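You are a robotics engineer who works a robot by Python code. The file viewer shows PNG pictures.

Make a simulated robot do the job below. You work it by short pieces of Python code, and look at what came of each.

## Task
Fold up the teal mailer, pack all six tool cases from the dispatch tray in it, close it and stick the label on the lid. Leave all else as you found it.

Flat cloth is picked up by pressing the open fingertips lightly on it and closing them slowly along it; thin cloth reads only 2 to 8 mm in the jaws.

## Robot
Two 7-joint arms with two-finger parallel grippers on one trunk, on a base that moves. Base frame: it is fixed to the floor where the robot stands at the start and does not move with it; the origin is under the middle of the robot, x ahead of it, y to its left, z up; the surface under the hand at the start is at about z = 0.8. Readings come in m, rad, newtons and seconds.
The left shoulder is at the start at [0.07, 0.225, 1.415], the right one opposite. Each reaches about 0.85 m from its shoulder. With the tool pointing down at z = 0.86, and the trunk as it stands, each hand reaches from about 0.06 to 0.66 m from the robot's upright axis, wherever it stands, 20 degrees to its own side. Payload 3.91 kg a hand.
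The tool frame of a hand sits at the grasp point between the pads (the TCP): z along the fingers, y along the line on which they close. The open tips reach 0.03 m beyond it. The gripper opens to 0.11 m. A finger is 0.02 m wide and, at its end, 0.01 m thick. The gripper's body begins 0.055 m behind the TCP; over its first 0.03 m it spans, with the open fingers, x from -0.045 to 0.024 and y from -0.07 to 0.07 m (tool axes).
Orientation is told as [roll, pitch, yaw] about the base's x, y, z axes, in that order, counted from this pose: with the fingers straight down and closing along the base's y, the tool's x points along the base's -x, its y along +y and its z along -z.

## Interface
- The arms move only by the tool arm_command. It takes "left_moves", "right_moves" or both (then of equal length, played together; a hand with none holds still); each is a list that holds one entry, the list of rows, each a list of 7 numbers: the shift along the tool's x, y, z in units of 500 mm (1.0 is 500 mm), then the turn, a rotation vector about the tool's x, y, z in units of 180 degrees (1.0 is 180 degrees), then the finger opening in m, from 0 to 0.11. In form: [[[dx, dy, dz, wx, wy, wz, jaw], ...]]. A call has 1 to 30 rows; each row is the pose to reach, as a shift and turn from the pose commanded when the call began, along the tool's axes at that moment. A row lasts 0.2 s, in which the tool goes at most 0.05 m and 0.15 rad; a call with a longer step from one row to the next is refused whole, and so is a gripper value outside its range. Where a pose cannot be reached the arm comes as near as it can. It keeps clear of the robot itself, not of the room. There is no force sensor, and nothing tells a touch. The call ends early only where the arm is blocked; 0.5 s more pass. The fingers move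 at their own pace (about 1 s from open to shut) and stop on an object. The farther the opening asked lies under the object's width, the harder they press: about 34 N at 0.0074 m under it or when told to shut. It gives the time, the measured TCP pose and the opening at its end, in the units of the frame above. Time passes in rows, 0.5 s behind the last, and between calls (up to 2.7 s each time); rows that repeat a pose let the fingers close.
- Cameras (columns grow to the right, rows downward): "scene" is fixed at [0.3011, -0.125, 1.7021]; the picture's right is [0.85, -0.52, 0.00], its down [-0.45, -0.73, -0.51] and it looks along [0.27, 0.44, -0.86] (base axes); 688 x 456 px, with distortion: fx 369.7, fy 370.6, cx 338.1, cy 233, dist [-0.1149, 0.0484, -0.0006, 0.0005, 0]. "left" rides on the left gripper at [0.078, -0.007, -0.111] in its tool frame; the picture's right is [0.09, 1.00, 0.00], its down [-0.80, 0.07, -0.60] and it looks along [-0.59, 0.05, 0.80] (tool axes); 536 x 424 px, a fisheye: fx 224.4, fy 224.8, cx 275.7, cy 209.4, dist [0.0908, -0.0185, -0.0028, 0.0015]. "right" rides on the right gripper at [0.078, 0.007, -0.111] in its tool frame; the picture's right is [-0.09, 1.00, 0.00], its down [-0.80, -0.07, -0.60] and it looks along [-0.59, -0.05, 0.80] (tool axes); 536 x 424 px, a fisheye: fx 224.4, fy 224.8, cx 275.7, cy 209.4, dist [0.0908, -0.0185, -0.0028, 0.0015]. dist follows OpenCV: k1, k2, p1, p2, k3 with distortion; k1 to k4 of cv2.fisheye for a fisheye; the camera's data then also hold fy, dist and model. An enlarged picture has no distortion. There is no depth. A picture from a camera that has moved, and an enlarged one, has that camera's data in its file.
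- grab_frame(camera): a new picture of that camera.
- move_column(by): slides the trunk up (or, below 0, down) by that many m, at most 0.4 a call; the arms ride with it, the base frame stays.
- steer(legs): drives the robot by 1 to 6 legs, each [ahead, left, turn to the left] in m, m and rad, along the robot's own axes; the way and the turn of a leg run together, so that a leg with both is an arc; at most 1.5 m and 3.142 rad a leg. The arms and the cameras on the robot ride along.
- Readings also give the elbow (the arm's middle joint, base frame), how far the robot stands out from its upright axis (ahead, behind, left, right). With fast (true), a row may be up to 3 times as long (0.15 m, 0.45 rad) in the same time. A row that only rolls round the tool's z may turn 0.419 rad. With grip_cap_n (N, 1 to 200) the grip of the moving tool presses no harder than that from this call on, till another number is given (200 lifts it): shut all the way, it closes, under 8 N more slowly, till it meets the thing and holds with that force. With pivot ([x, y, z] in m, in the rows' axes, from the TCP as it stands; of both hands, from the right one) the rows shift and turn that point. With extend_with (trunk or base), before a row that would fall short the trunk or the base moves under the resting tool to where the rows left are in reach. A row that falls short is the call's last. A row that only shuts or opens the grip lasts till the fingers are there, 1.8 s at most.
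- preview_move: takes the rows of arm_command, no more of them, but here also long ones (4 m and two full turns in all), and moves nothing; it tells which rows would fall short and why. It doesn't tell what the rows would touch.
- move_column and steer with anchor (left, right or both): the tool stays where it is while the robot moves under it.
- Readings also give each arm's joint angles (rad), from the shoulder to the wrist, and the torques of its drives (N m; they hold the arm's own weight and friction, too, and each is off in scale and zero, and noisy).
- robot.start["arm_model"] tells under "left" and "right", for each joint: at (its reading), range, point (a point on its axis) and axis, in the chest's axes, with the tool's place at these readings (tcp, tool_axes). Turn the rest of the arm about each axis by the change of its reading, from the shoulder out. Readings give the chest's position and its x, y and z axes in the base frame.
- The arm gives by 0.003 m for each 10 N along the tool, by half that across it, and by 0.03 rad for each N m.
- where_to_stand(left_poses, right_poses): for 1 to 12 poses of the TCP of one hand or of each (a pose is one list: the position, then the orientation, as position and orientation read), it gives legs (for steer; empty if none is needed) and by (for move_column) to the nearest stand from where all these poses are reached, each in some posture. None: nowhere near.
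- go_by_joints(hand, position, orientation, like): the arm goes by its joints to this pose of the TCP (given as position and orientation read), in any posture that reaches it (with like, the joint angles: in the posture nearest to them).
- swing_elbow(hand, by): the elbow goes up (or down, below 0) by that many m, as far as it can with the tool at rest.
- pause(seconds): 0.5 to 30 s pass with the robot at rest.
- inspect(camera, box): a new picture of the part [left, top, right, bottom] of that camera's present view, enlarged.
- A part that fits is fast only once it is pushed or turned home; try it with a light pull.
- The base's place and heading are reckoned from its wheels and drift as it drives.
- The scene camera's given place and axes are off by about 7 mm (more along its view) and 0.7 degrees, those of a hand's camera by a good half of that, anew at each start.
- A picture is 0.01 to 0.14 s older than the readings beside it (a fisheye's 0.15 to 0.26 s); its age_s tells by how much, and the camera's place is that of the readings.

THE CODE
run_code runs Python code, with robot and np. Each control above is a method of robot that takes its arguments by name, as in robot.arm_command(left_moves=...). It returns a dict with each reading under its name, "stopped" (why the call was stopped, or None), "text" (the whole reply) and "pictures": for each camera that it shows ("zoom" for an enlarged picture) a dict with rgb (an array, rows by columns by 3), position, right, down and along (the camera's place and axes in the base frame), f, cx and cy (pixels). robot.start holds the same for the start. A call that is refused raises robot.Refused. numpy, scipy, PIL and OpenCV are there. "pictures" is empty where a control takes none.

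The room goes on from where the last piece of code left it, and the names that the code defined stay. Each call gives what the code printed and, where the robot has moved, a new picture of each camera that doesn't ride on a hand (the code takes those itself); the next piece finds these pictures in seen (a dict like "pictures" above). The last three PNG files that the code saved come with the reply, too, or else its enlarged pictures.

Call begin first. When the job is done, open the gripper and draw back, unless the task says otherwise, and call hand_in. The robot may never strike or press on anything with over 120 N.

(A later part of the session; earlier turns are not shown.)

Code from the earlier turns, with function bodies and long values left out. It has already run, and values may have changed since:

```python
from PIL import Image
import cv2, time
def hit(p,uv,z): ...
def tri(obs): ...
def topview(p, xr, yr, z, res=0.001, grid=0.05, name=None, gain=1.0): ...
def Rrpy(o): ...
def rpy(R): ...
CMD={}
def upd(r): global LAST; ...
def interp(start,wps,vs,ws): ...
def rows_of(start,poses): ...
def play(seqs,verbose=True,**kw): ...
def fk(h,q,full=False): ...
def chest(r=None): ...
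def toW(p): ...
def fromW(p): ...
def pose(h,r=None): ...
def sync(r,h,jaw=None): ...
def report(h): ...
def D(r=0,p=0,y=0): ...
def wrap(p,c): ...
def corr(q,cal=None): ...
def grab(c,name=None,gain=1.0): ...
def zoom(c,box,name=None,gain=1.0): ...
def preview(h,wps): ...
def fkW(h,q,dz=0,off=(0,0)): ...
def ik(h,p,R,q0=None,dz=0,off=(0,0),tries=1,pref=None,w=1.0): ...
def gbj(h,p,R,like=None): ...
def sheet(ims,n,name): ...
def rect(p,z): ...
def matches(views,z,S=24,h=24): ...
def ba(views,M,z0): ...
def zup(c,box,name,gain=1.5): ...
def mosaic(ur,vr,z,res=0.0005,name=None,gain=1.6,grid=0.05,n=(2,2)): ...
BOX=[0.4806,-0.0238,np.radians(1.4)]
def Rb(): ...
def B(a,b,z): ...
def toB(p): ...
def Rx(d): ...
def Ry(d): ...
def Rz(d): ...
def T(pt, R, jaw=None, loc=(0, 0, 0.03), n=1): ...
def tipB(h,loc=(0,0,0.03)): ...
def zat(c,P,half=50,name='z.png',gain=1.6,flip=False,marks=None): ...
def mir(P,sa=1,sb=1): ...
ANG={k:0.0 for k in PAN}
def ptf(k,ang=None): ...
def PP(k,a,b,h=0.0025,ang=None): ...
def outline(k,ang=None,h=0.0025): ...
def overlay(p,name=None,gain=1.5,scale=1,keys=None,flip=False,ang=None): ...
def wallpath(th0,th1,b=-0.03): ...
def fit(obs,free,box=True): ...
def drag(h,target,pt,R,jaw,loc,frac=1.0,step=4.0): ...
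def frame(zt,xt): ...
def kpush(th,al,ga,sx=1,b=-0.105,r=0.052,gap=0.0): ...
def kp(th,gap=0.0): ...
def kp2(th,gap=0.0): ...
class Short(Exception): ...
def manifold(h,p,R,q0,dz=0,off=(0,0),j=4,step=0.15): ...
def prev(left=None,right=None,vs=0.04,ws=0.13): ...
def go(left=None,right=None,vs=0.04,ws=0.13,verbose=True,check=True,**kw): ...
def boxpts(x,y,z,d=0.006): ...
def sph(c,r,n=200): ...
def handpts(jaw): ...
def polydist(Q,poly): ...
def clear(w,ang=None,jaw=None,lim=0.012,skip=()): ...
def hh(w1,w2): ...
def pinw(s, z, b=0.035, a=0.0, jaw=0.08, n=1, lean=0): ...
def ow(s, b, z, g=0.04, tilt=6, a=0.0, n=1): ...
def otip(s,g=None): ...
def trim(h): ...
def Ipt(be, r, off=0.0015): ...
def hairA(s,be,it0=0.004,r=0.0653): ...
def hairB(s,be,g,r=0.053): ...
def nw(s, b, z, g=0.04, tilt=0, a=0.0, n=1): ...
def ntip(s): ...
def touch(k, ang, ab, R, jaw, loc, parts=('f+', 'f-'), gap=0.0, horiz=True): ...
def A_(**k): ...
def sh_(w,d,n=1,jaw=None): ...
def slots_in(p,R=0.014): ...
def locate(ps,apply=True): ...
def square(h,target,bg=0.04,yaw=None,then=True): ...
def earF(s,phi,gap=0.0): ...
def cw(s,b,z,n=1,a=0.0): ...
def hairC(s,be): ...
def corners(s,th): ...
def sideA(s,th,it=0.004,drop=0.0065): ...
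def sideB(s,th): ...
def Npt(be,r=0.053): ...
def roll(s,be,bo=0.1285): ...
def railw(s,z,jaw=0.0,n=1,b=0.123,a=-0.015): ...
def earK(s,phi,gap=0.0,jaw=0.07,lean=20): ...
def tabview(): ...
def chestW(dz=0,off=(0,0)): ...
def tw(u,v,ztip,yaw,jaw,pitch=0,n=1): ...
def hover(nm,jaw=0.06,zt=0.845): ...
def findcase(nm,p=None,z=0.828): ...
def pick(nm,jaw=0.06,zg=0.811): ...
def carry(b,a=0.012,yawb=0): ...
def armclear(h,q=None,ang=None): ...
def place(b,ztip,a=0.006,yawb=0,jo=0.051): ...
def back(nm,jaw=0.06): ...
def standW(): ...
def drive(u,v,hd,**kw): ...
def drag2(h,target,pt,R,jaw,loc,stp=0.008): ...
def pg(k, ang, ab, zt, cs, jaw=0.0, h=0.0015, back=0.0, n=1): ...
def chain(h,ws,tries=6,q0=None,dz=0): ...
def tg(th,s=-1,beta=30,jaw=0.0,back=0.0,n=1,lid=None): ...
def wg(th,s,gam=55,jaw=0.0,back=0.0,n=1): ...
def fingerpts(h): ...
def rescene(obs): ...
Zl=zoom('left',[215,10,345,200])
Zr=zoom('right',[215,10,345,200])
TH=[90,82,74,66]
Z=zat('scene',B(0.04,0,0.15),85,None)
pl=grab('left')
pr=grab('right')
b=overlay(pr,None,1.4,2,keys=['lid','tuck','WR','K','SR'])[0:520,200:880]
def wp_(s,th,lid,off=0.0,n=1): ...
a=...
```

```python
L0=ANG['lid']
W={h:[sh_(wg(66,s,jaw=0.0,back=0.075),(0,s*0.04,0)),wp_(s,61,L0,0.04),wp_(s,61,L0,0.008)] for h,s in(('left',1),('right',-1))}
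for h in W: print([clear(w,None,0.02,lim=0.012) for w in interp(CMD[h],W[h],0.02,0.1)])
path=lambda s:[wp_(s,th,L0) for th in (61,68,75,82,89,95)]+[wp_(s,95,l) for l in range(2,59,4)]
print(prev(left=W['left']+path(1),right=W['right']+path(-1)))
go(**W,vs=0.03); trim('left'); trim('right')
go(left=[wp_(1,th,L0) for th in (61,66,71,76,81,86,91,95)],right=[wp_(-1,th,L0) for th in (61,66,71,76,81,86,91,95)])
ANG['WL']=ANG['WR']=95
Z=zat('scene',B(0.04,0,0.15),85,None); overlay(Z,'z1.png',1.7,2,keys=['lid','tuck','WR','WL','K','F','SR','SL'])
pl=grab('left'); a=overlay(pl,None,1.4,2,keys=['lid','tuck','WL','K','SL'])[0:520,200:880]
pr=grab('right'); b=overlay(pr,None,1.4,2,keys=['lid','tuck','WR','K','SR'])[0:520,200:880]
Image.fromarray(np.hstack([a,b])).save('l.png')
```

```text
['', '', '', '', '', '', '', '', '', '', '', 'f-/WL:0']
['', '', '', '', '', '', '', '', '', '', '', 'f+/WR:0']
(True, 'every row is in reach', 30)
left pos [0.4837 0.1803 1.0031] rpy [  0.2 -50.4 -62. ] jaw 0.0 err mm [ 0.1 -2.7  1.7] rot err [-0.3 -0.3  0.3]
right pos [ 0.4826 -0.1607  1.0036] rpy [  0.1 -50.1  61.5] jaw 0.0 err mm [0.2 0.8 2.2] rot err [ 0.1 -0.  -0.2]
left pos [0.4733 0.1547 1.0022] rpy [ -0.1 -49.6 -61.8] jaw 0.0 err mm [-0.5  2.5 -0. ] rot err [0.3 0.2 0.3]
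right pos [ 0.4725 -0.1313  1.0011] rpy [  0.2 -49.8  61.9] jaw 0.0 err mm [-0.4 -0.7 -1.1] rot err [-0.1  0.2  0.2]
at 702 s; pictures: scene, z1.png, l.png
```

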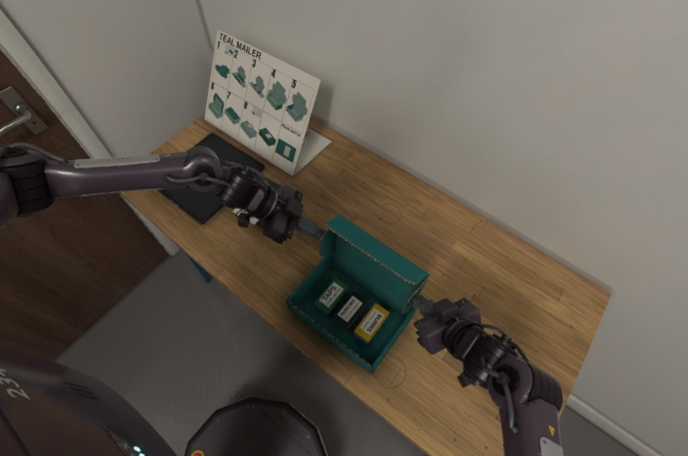

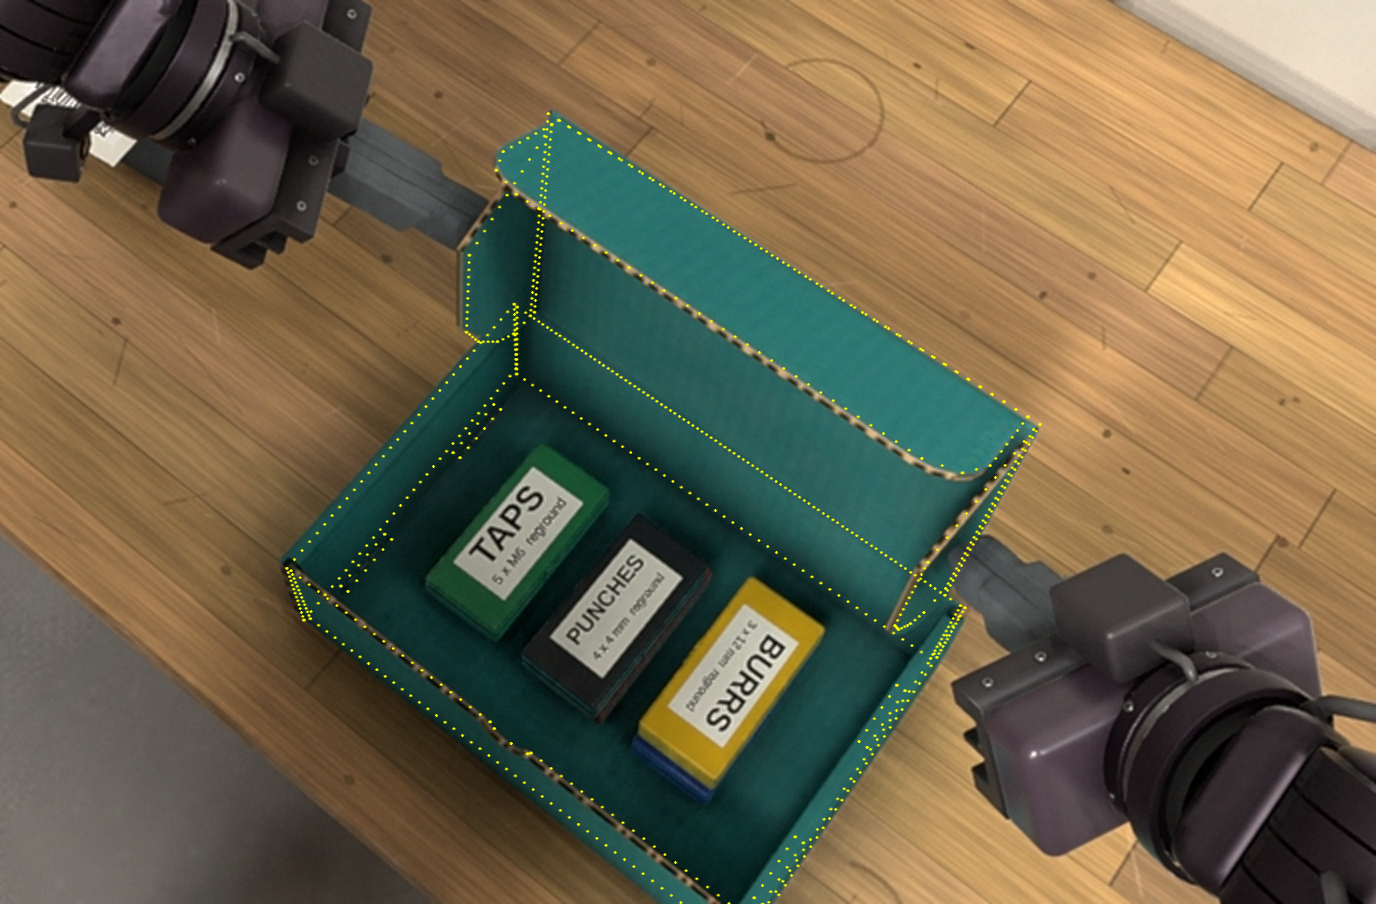

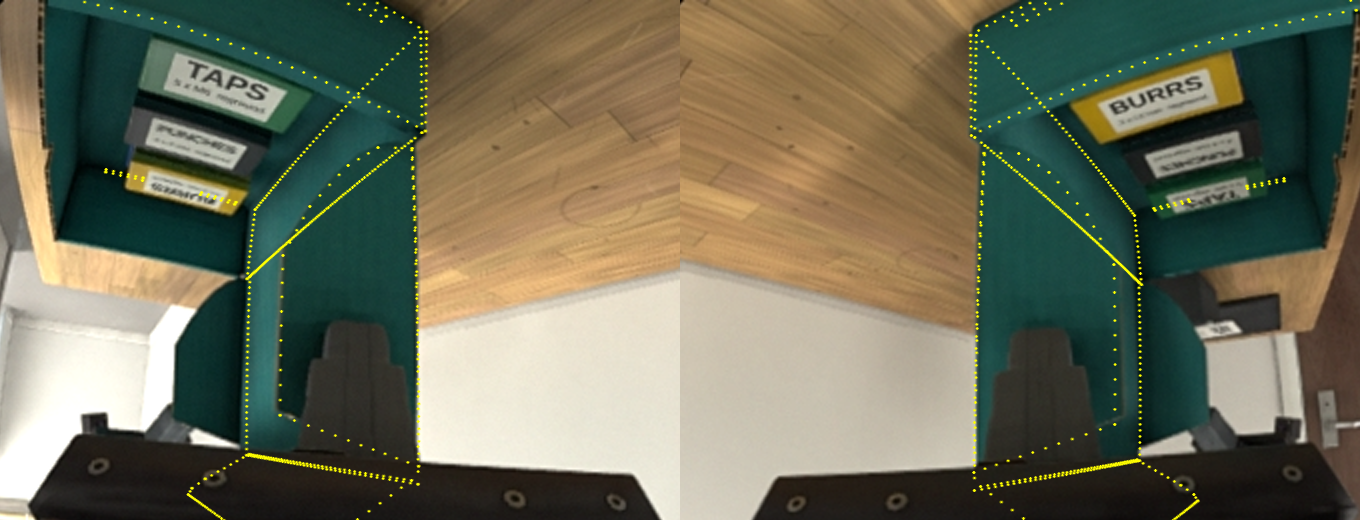

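```python
def look3():
    Z=zat('scene',B(0.02,0,0.12),85,None); overlay(Z,'z1.png',1.7,2,keys=['lid','tuck','WR','WL','K','F','SR','SL'])
    pl=grab('left'); a=overlay(pl,None,1.4,2,keys=['lid','tuck','WL','K','SL','F'])[0:520,160:880]
    pr=grab('right'); b=overlay(pr,None,1.4,2,keys=['lid','tuck','WR','K','SR','F'])[0:520,200:920]
    Image.fromarray(np.hstack([a,b])).save('l.png'); return Z,pl,pr
LL=list(range(0,34,3))
go(left=[wp_(1,96,l) for l in LL],right=[wp_(-1,96,l) for l in LL])
ANG['lid']=33
Z,pl,pr=look3()
```

```text
left pos [0.4104 0.1537 0.9592] rpy [ -0.2 -49.7 -61.8] jaw 0.0 err mm [ 0.6  2.  -1. ] rot err [0.2 0.3 0.2]
right pos [ 0.4096 -0.1292  0.9585] rpy [  0.1 -50.   61.9] jaw 0.0 err mm [ 0.8  0.4 -1.7] rot err [0.  0.  0.1]
at 705 s; pictures: scene, z1.png, l.png
```

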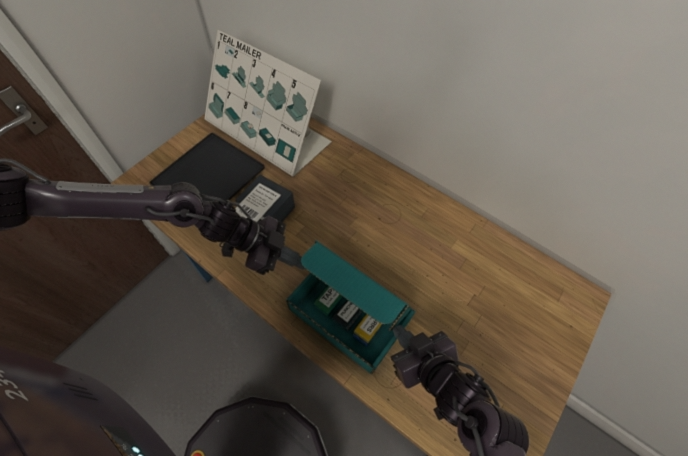

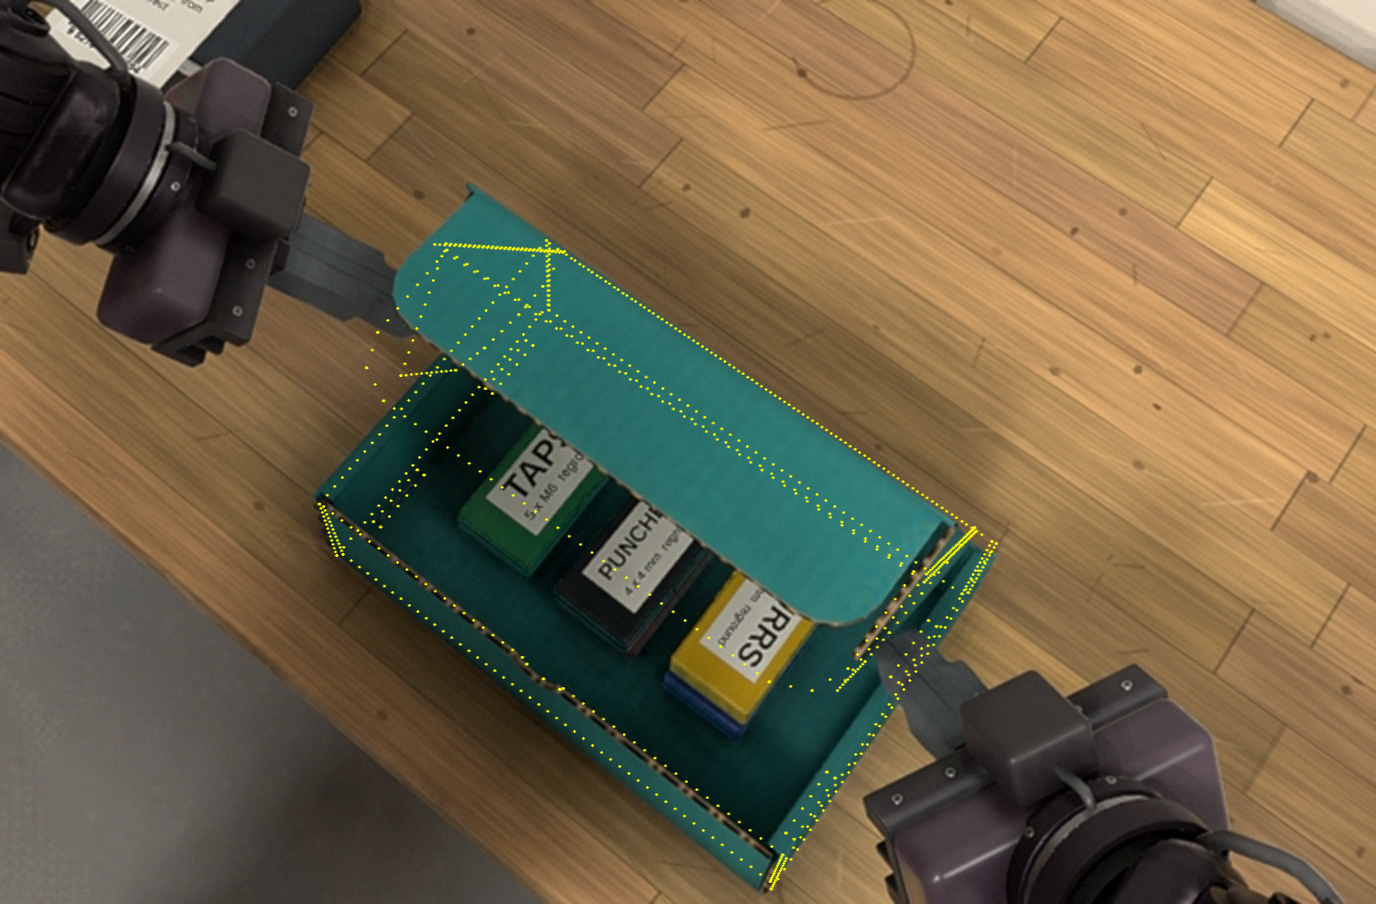

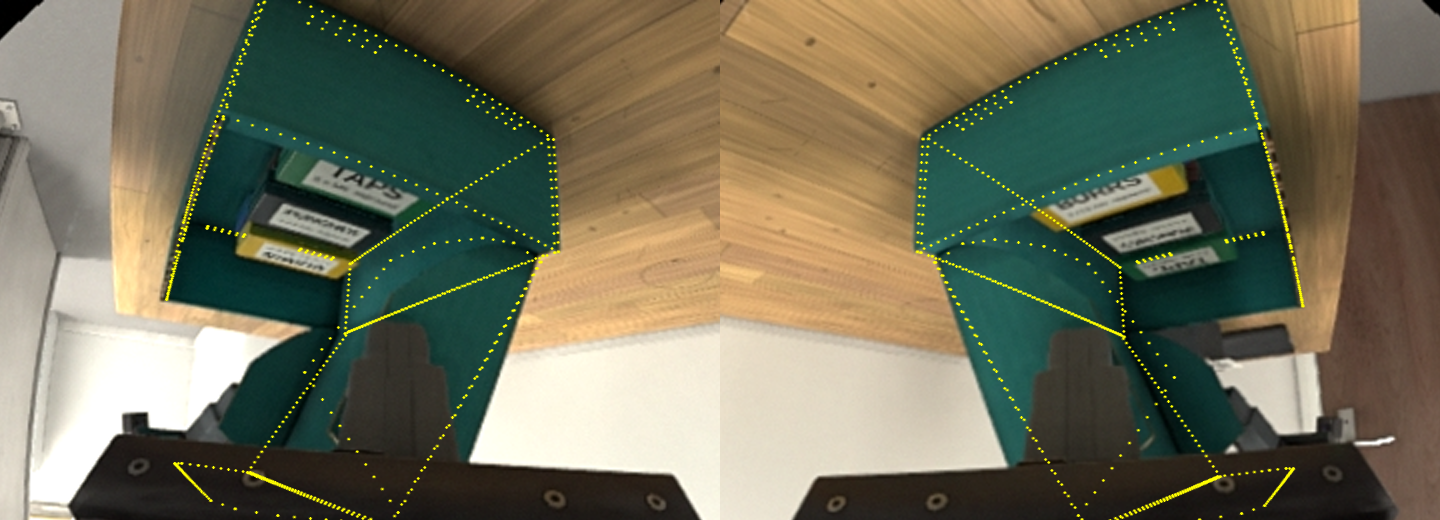

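```python
LL=[28,23,18,13,10]
go(left=[wp_(1,96,l) for l in LL],right=[wp_(-1,96,l) for l in LL])
go(left=[wp_(1,th,8) for th in (88,78,68,58)]+[wp_(1,58,6,0.02)],right=[wp_(-1,th,8) for th in (88,78,68,58)]+[wp_(-1,58,6,0.02)])
ANG.update(lid=2,WL=61,WR=61)
Z,pl,pr=look3()
```

```text
left pos [0.4484 0.1525 0.9896] rpy [ -0.2 -49.7 -61.9] jaw 0.0 err mm [ 1.2  0.9 -1.9] rot err [0.2 0.3 0.2]
right pos [ 0.4448 -0.1298  0.9896] rpy [  0.2 -49.9  61.9] jaw 0.0 err mm [-1.4 -0.1 -1.9] rot err [-0.   0.2  0.3]
left pos [0.4737 0.1966 0.995 ] rpy [ -0.2 -49.7 -61.8] jaw 0.0 err mm [ 1.2  1.6 -1.7] rot err [0.2 0.3 0.3]
right pos [ 0.4707 -0.1744  0.9954] rpy [  0.2 -50.   61.8] jaw 0.0 err mm [-0.5 -1.1 -1.3] rot err [0.  0.1 0.2]
at 708 s; pictures: scene, z1.png, l.png
```

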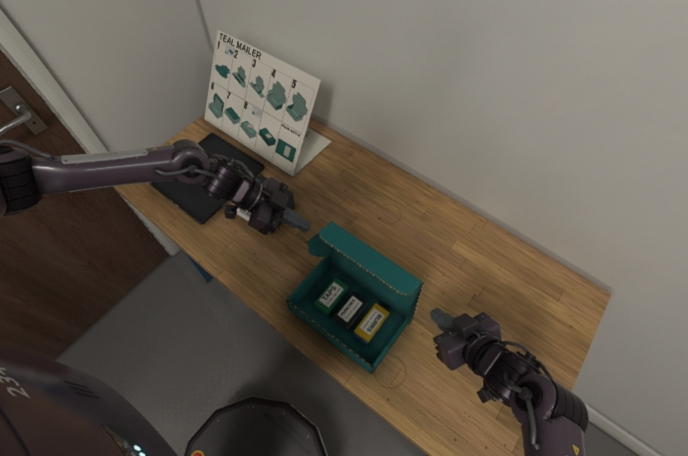

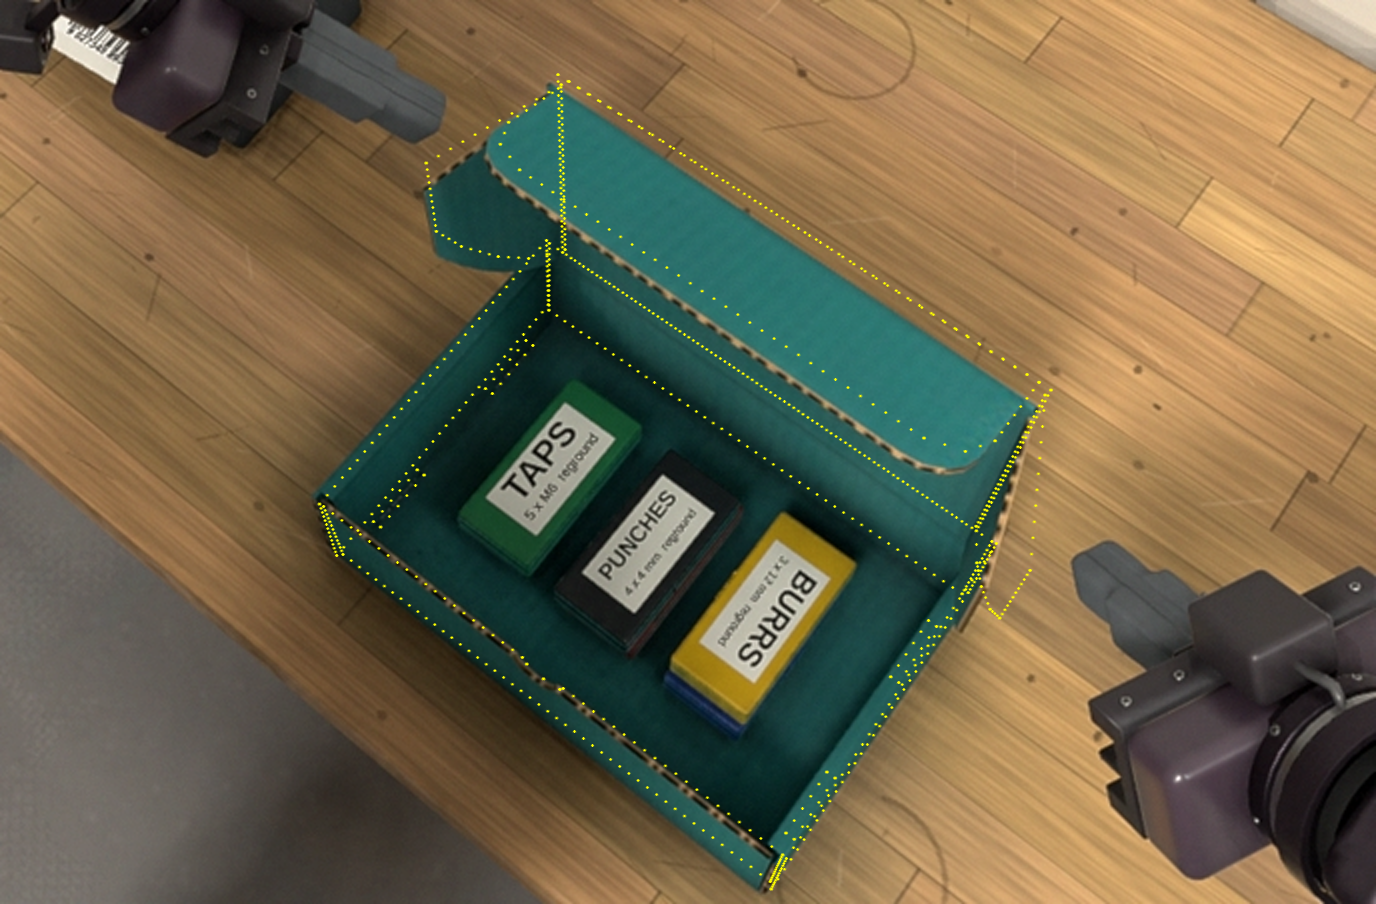

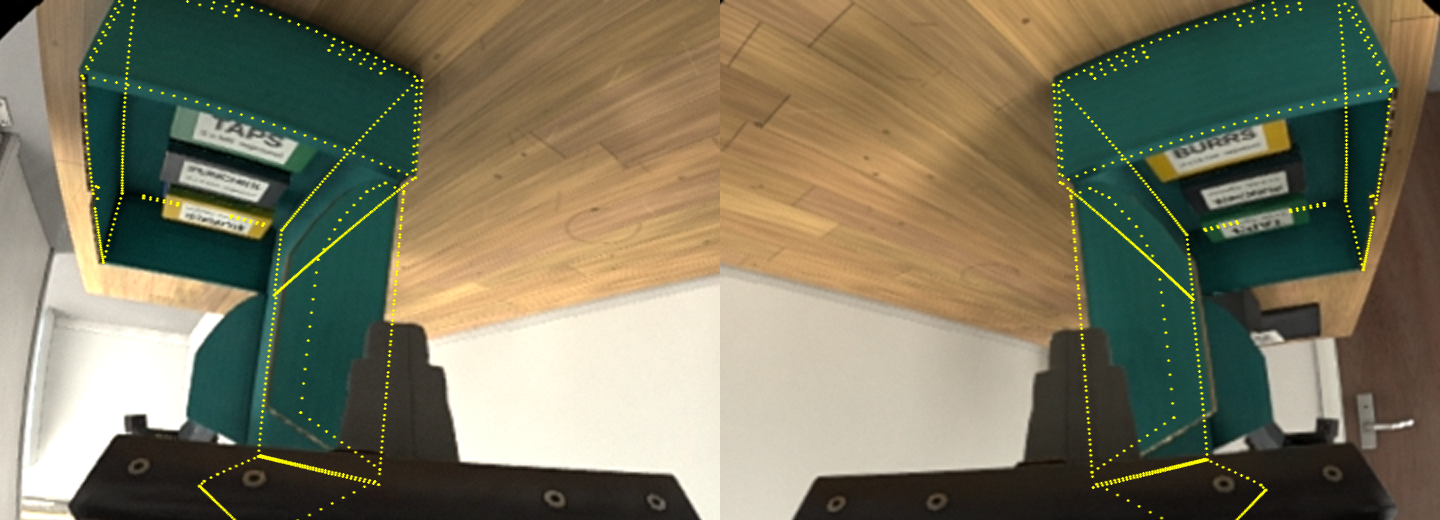

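```python
Zl=zat('left',B(0.07,0.12,0.09),55,'z1.png',2.2); Zr=zat('right',B(0.07,-0.12,0.09),55,'z2.png',2.4)
Zs=zat('scene',B(0.04,0,0.15),70,None); Image.fromarray(cv2.resize(np.clip(Zs['rgb']*2.0,0,255).astype(np.uint8),None,fx=2,fy=2,interpolation=cv2.INTER_CUBIC)).save('z3.png')
```

```text
at 708 s; pictures: z1.png, z2.png, z3.png
```

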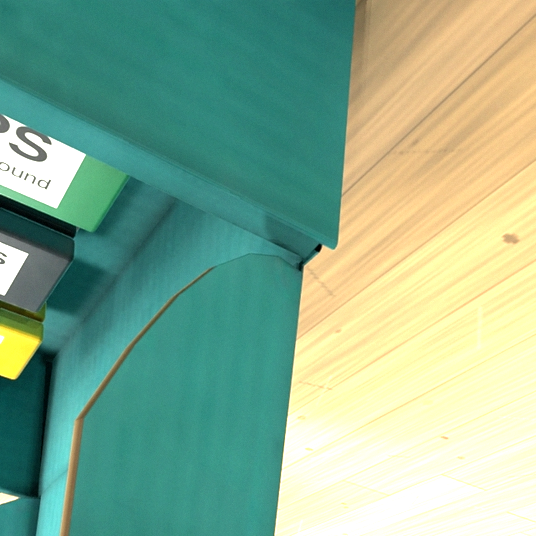

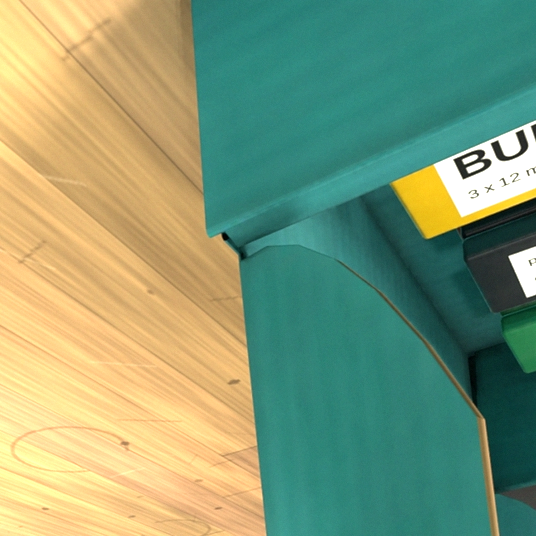

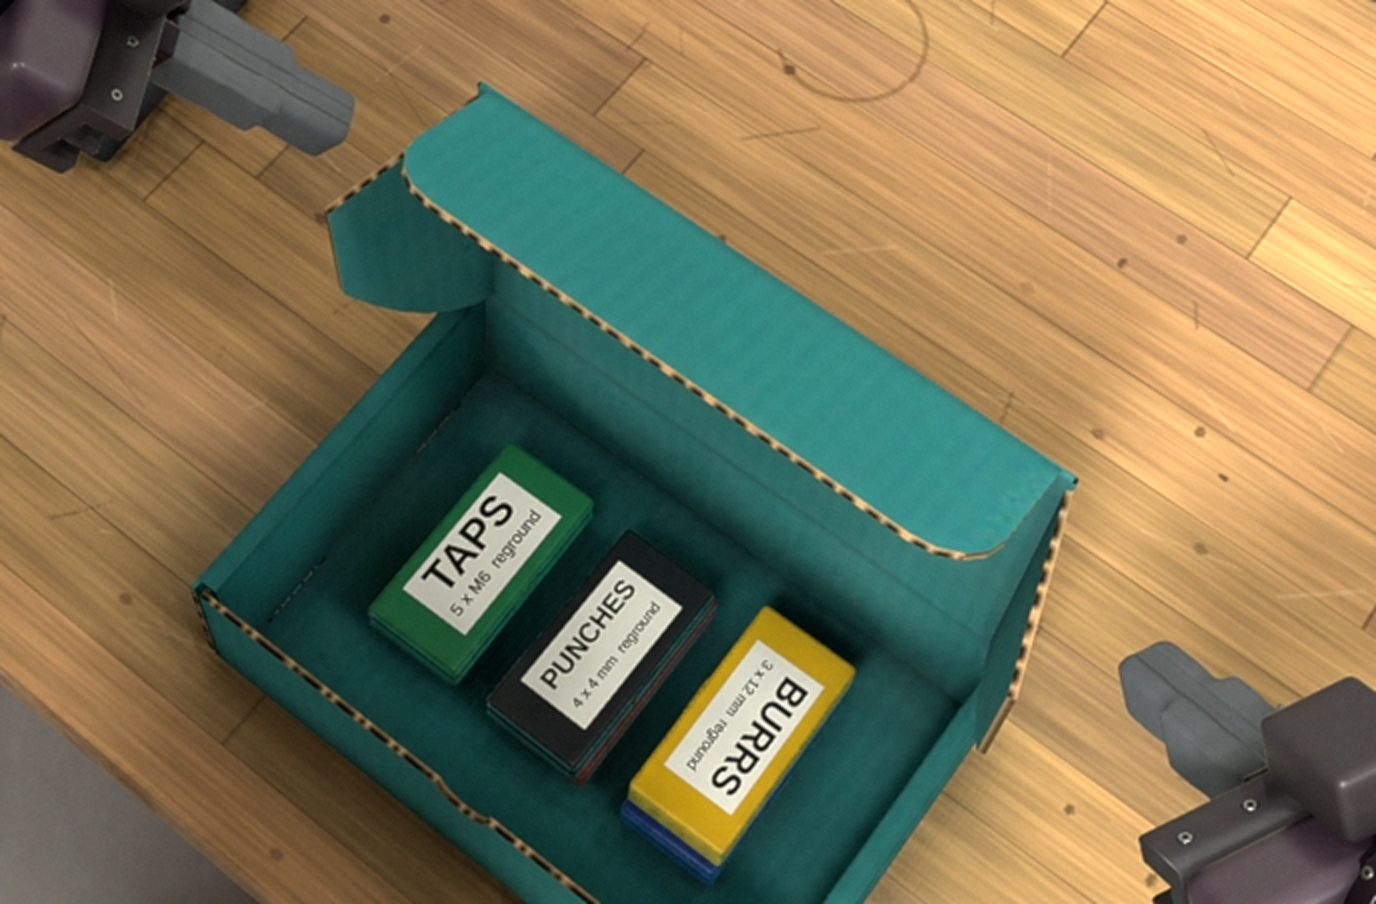

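```python
h2=lambda x,y:((x+.5)/2-.5,(y+.5)/2-.5)
obs=[(Zl,('WL',0.223,0.1765,0),(82,418)),(Zl,('lid',0.154,0.1152,0),(301,266)),(Zl,('SL',0.083,0.1975,0),(337,247)),
(Zr,('WR',0.223,-0.1765,0),(480,418)),(Zr,('lid',0.154,-0.1152,0),(241,257)),(Zr,('SR',0.083,-0.1975,0),(207,236)),
(Zs,('lid',0.3125,0.1152,0),h2(481,83)),(Zs,('lid',0.3125,-0.1152,0),h2(1077,480)),(Zs,('WL',0.284,0.1765,0.0015),h2(327,212)),(Zs,('WL',0.223,0.1765,0.0015),h2(342,290)),
(Zs,('WR',0.284,-0.1765,0.0015),h2(1012,698)),(Zs,('WR',0.223,-0.1765,0.0015),h2(983,752)),
(Zs,('tuck',(0.3765,0.09,0.0015),(0.3765,-0.09,0.0015)),h2(480,243)),(Zs,('tuck',(0.3765,0.09,0.0015),(0.3765,-0.09,0.0015)),h2(900,530)),
(Zs,('F',(-0.1525,0.12,0.0015),(-0.1525,-0.12,0.0015)),h2(250,630)),(Zs,('F',(-0.1525,0.12,0.0015),(-0.1525,-0.12,0.0015)),h2(560,875)),(Zs,('SL',-0.083,0.1975,0),h2(192,584))]
fit(obs,['K','lid','tuck','WL','WR','F'])
Z,pl,pr=look3()
```

```text
BOX 0.426 0.0115 -0.97 {'K': 92.9, 'lid': -0.9, 'tuck': 62.0, 'WL': 69.3, 'WR': 71.5, 'F': 88.9} res [1.1 0.6 1.1 0.4 1.  0.6 0.2 0.8 0.6 0.8 0.4 0.3 0.2 0.2 0.4 0.4 0.9]
at 708 s; pictures: z1.png, l.png
```

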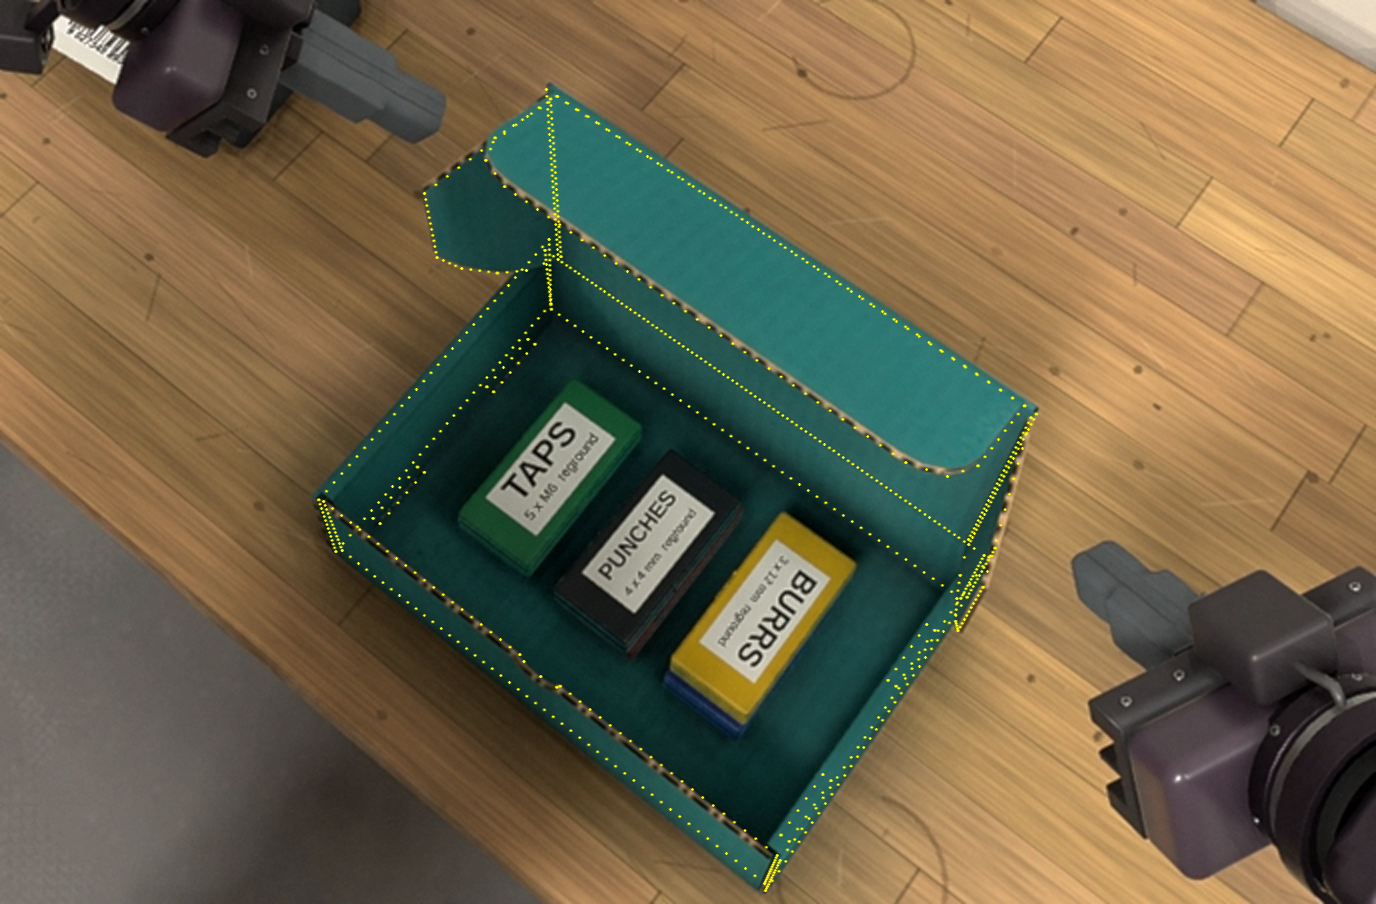

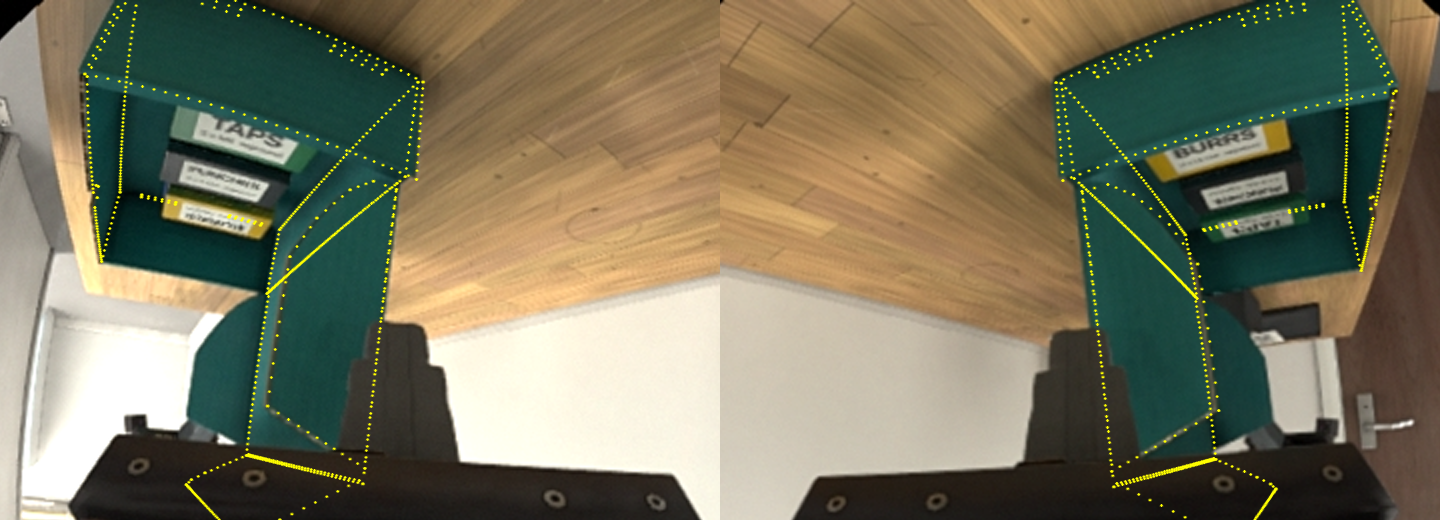

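```python
def wp_(s,th,lid,off=0.0,n=1,d=0.020,fa=0.275):
    k='WL' if s>0 else 'WR'; az=np.radians(66); el=np.radians(40)
    zt=np.array([np.cos(az)*np.cos(el),-s*np.sin(az)*np.cos(el),-np.sin(el)]); R=frame(zt,(0,0,-1))
    sy=-np.sign(R[1,1]*s); loc=np.array([-0.0088,sy*0.0088,0.0288])
    return T(PP(k,fa,s*(0.1152+d),-off,A_(**{k:th,'lid':lid})),R,0.0,loc,n)
L0=ANG['lid']
go(left=[wp_(1,70,L0,0.008)],right=[wp_(-1,70,L0,0.008)],vs=0.02); trim('left'); trim('right')
path=lambda s:[wp_(s,th,L0) for th in (70,78,86,92,97)]+[wp_(s,97,l) for l in (2,6,11,16,21,26,31,36,41,46,50,53)]
a=A_(WL=97,WR=97,lid=53); print(clear(path(1)[-1],a,0.0,lim=0.02))
go(left=path(1),right=path(-1))
ANG.update(lid=53,WL=97,WR=97)
Z,pl,pr=look3()
```

```text
left pos [0.4848 0.172  1.0031] rpy [ -0.3 -49.8 -66.5] jaw 0.0 err mm [ 0.7  1.8 -2.2] rot err [0.1 0.3 0.3]
right pos [ 0.4778 -0.1491  1.0027] rpy [  0.3 -50.   65.1] jaw 0.0 err mm [-1.   0.  -2.6] rot err [0.1 0.2 0.3]
f+/lid:9 f+/WL:1 f-/lid:12 f-/WL:0
left pos [0.3909 0.1557 0.9366] rpy [  0.6 -50.2 -67.7] jaw 0.0 err mm [-0.6  0.7  0.7] rot err [-0.  -0.4 -0.3]
right pos [ 0.3864 -0.1309  0.9361] rpy [ -0.4 -49.7  65. ] jaw 0.0 err mm [-0.2 -0.1  0.2] rot err [-0.4 -0.1 -0.4]
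at 712 s; pictures: scene, z1.png, l.png
```

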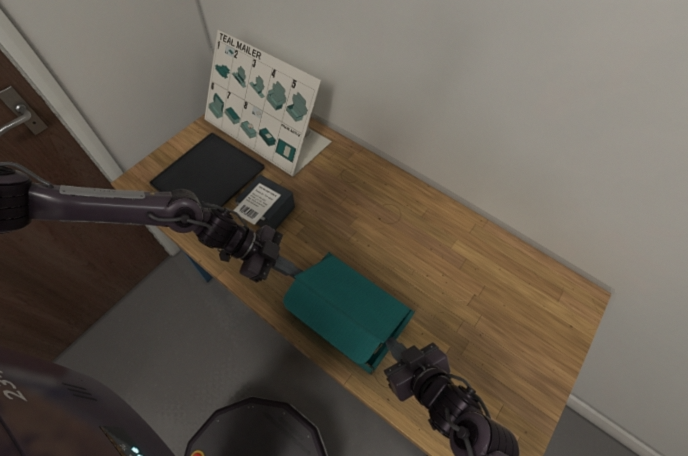

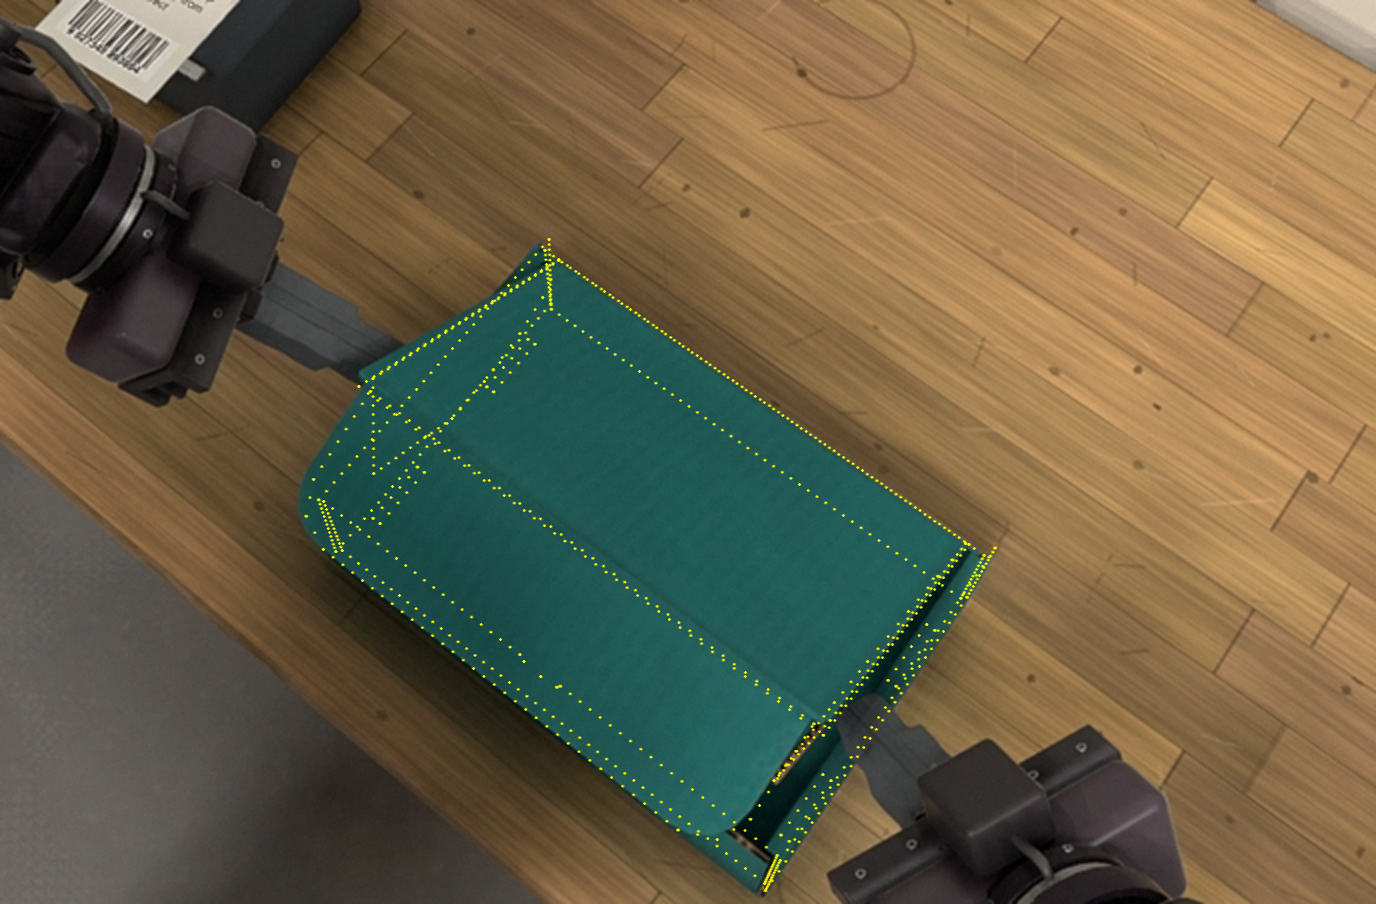

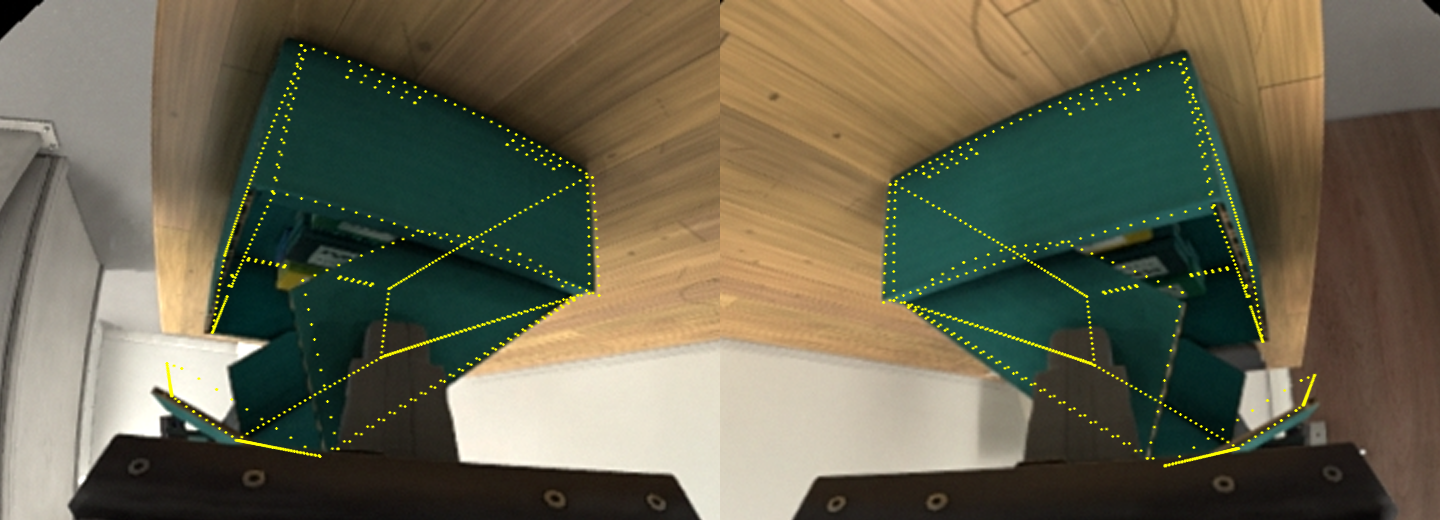

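```python
upd(robot.pause(seconds=3))
go(left=[wp_(1,90,53),wp_(1,86,53,0.004),wp_(1,86,53,0.04)],right=[wp_(-1,90,53),wp_(-1,86,53,0.004),wp_(-1,86,53,0.04)],vs=0.02)
ANG.update(WL=87,WR=87,lid=50)
Z,pl,pr=look3()
```

```text
left pos [0.3958 0.199  0.9388] rpy [  0.6 -50.2 -67.7] jaw 0.0 err mm [1.9 0.3 0.5] rot err [-0.  -0.4 -0.3]
right pos [ 0.3875 -0.1742  0.9389] rpy [ -0.4 -49.7  65. ] jaw 0.0 err mm [-0.1  0.4  0.6] rot err [-0.4 -0.1 -0.4]
at 717 s; pictures: scene, z1.png, l.png
```

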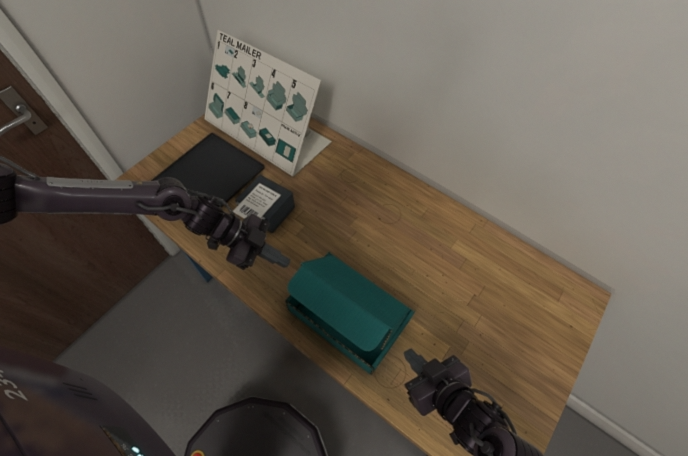

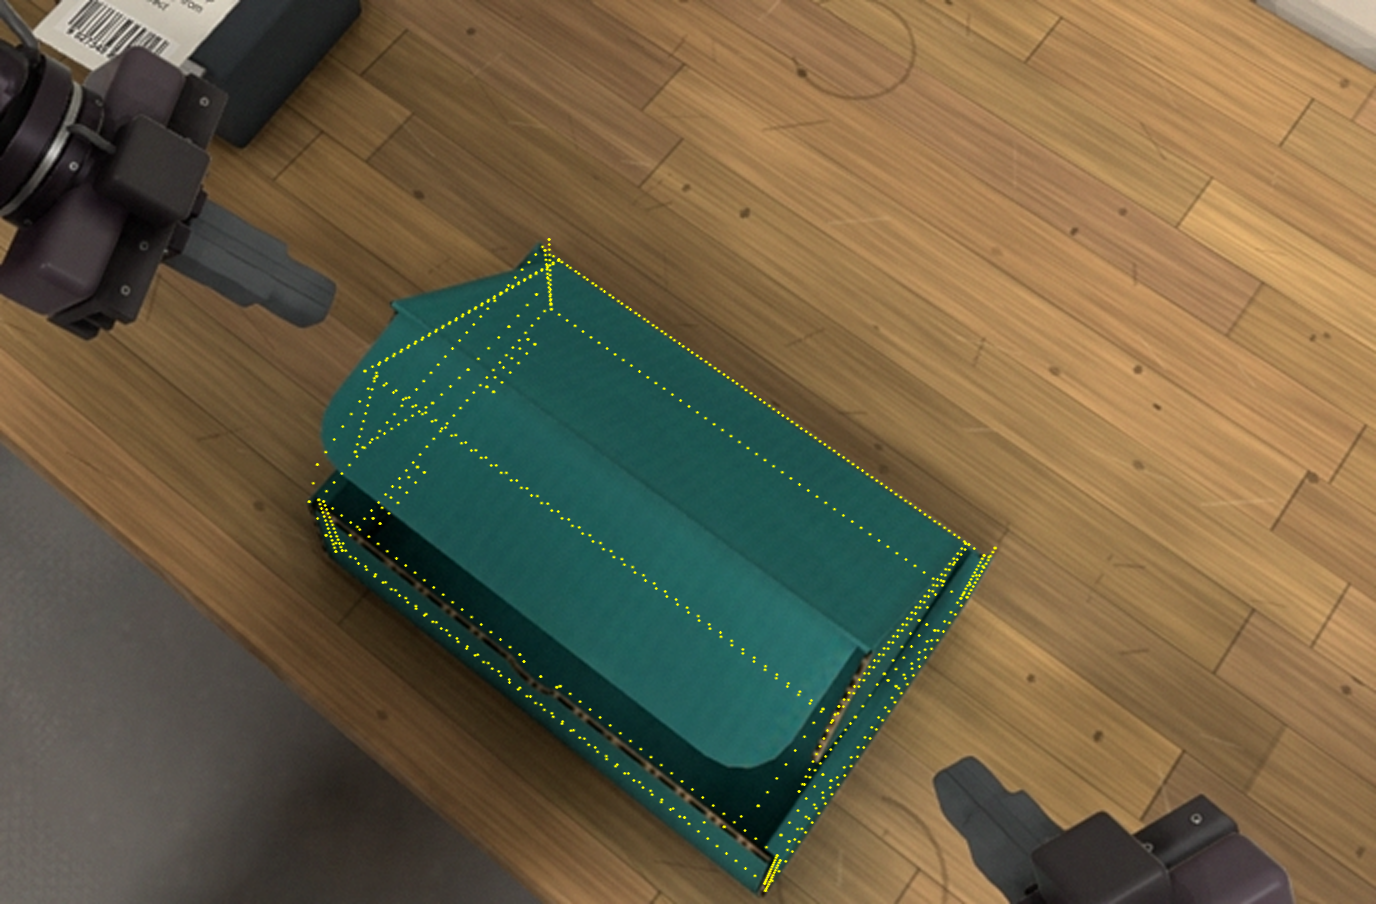

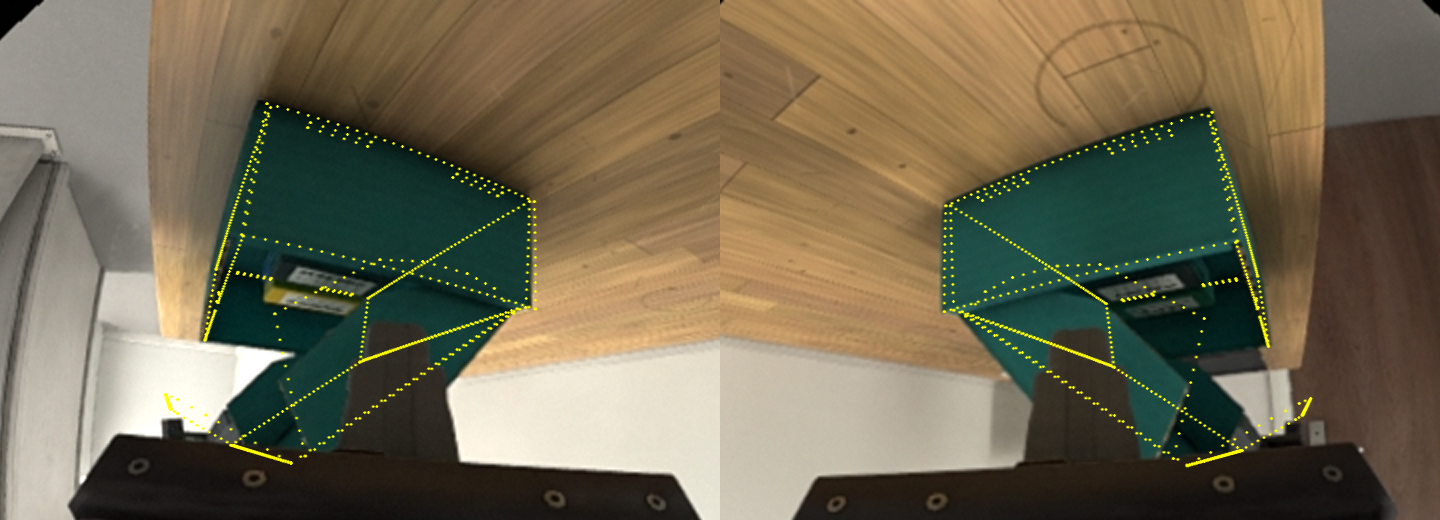

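```python
ANG.update(lid=38,WL=85,WR=85); BOX[0]-=0.0015
def campose(h,c,R,jaw):  # camera at box point c, tool axes R (box frame)
    return T(c,R,jaw,(0.078,-0.007 if h=='left' else 0.007,-0.111))
el=np.radians(28); Rc=frame((0,-np.cos(el),-np.sin(el)),(0,0,-1))
wl=[campose('left',(-0.075,0.305,0.115),Rc,0.10)]
def sq(lid,th,b=-0.02,extra=0.0,back=0.0,d1=0.035,d2=0.038,n=1,under=0.0):
    a=A_(lid=lid,tuck=th); P1=PP('lid',0.3125-d1,b,0,a); P2=PP('tuck',0.3125+d2,b,0,a)
    y=P1-P2; g=np.linalg.norm(y); y/=g; zt=np.array([y[2],0,-y[0]])
    R=frame(zt,(0,-1,0)); jaw=g+extra-under
    return T((P1+P2)/2-y*extra/2-zt*back,R,float(np.clip(jaw,0,0.11)),(0,0,0.029),n)
for l,th in((38,62),(50,62),(54,85),(58,104),(66,104)):
    w=sq(l,th); a=A_(lid=l,tuck=th); print(l,th,round(w[2],4),(Rb().T@w[1][:,2]).round(2),'tip',PP('tuck',0.3765,0,0,a).round(4),clear(w,a),hh(w,wl[0]))
print('F top',PP('F',-0.1525,0.05,0.003).round(4))
wr=[sh_(CMD['right'],(-0.03,0,0.08),jaw=0.06),sq(38,62,back=0.04)]
print([clear(w,None,0.07,lim=0.015) for w in interp(CMD['right'],wr,0.03,0.13)],[clear(w,None,0.1,lim=0.015) for w in interp(CMD['left'],wl,0.03,0.13)])
print(prev(left=wl,right=wr+[sq(38,62),sq(50,62),sq(58,104),sq(66,104)]))
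```

```text
38 62 0.0639 [-0.29  0.   -0.96] tip [-0.0885  0.      0.1798] f+/tuck:0 f-/lid:0 154
50 62 0.0639 [-0.08 -0.   -1.  ] tip [-0.1073  0.      0.1427] f+/tuck:0 f-/lid:0 151
54 85 0.0555 [ 0.2   0.   -0.98] tip [-0.0956  0.      0.1098] f+/tuck:0 f-/lid:0 148
58 104 0.047 [ 0.43  0.   -0.9 ] tip [-0.0788  0.      0.0884] f+/tuck:0 f-/lid:0 132
66 104 0.047 [ 0.56 -0.   -0.83] tip [-0.0795  0.      0.0664] f+/tuck:0 f-/lid:0 121
F top [-0.0816  0.05    0.0718]
['', '', '', '', '', '', 'f-/lid:13 f-/WR:15', '', '', '', '', ''] ['', '', '', '']
(True, 'every row is in reach', 22)
at 717 s; pictures: scene
```

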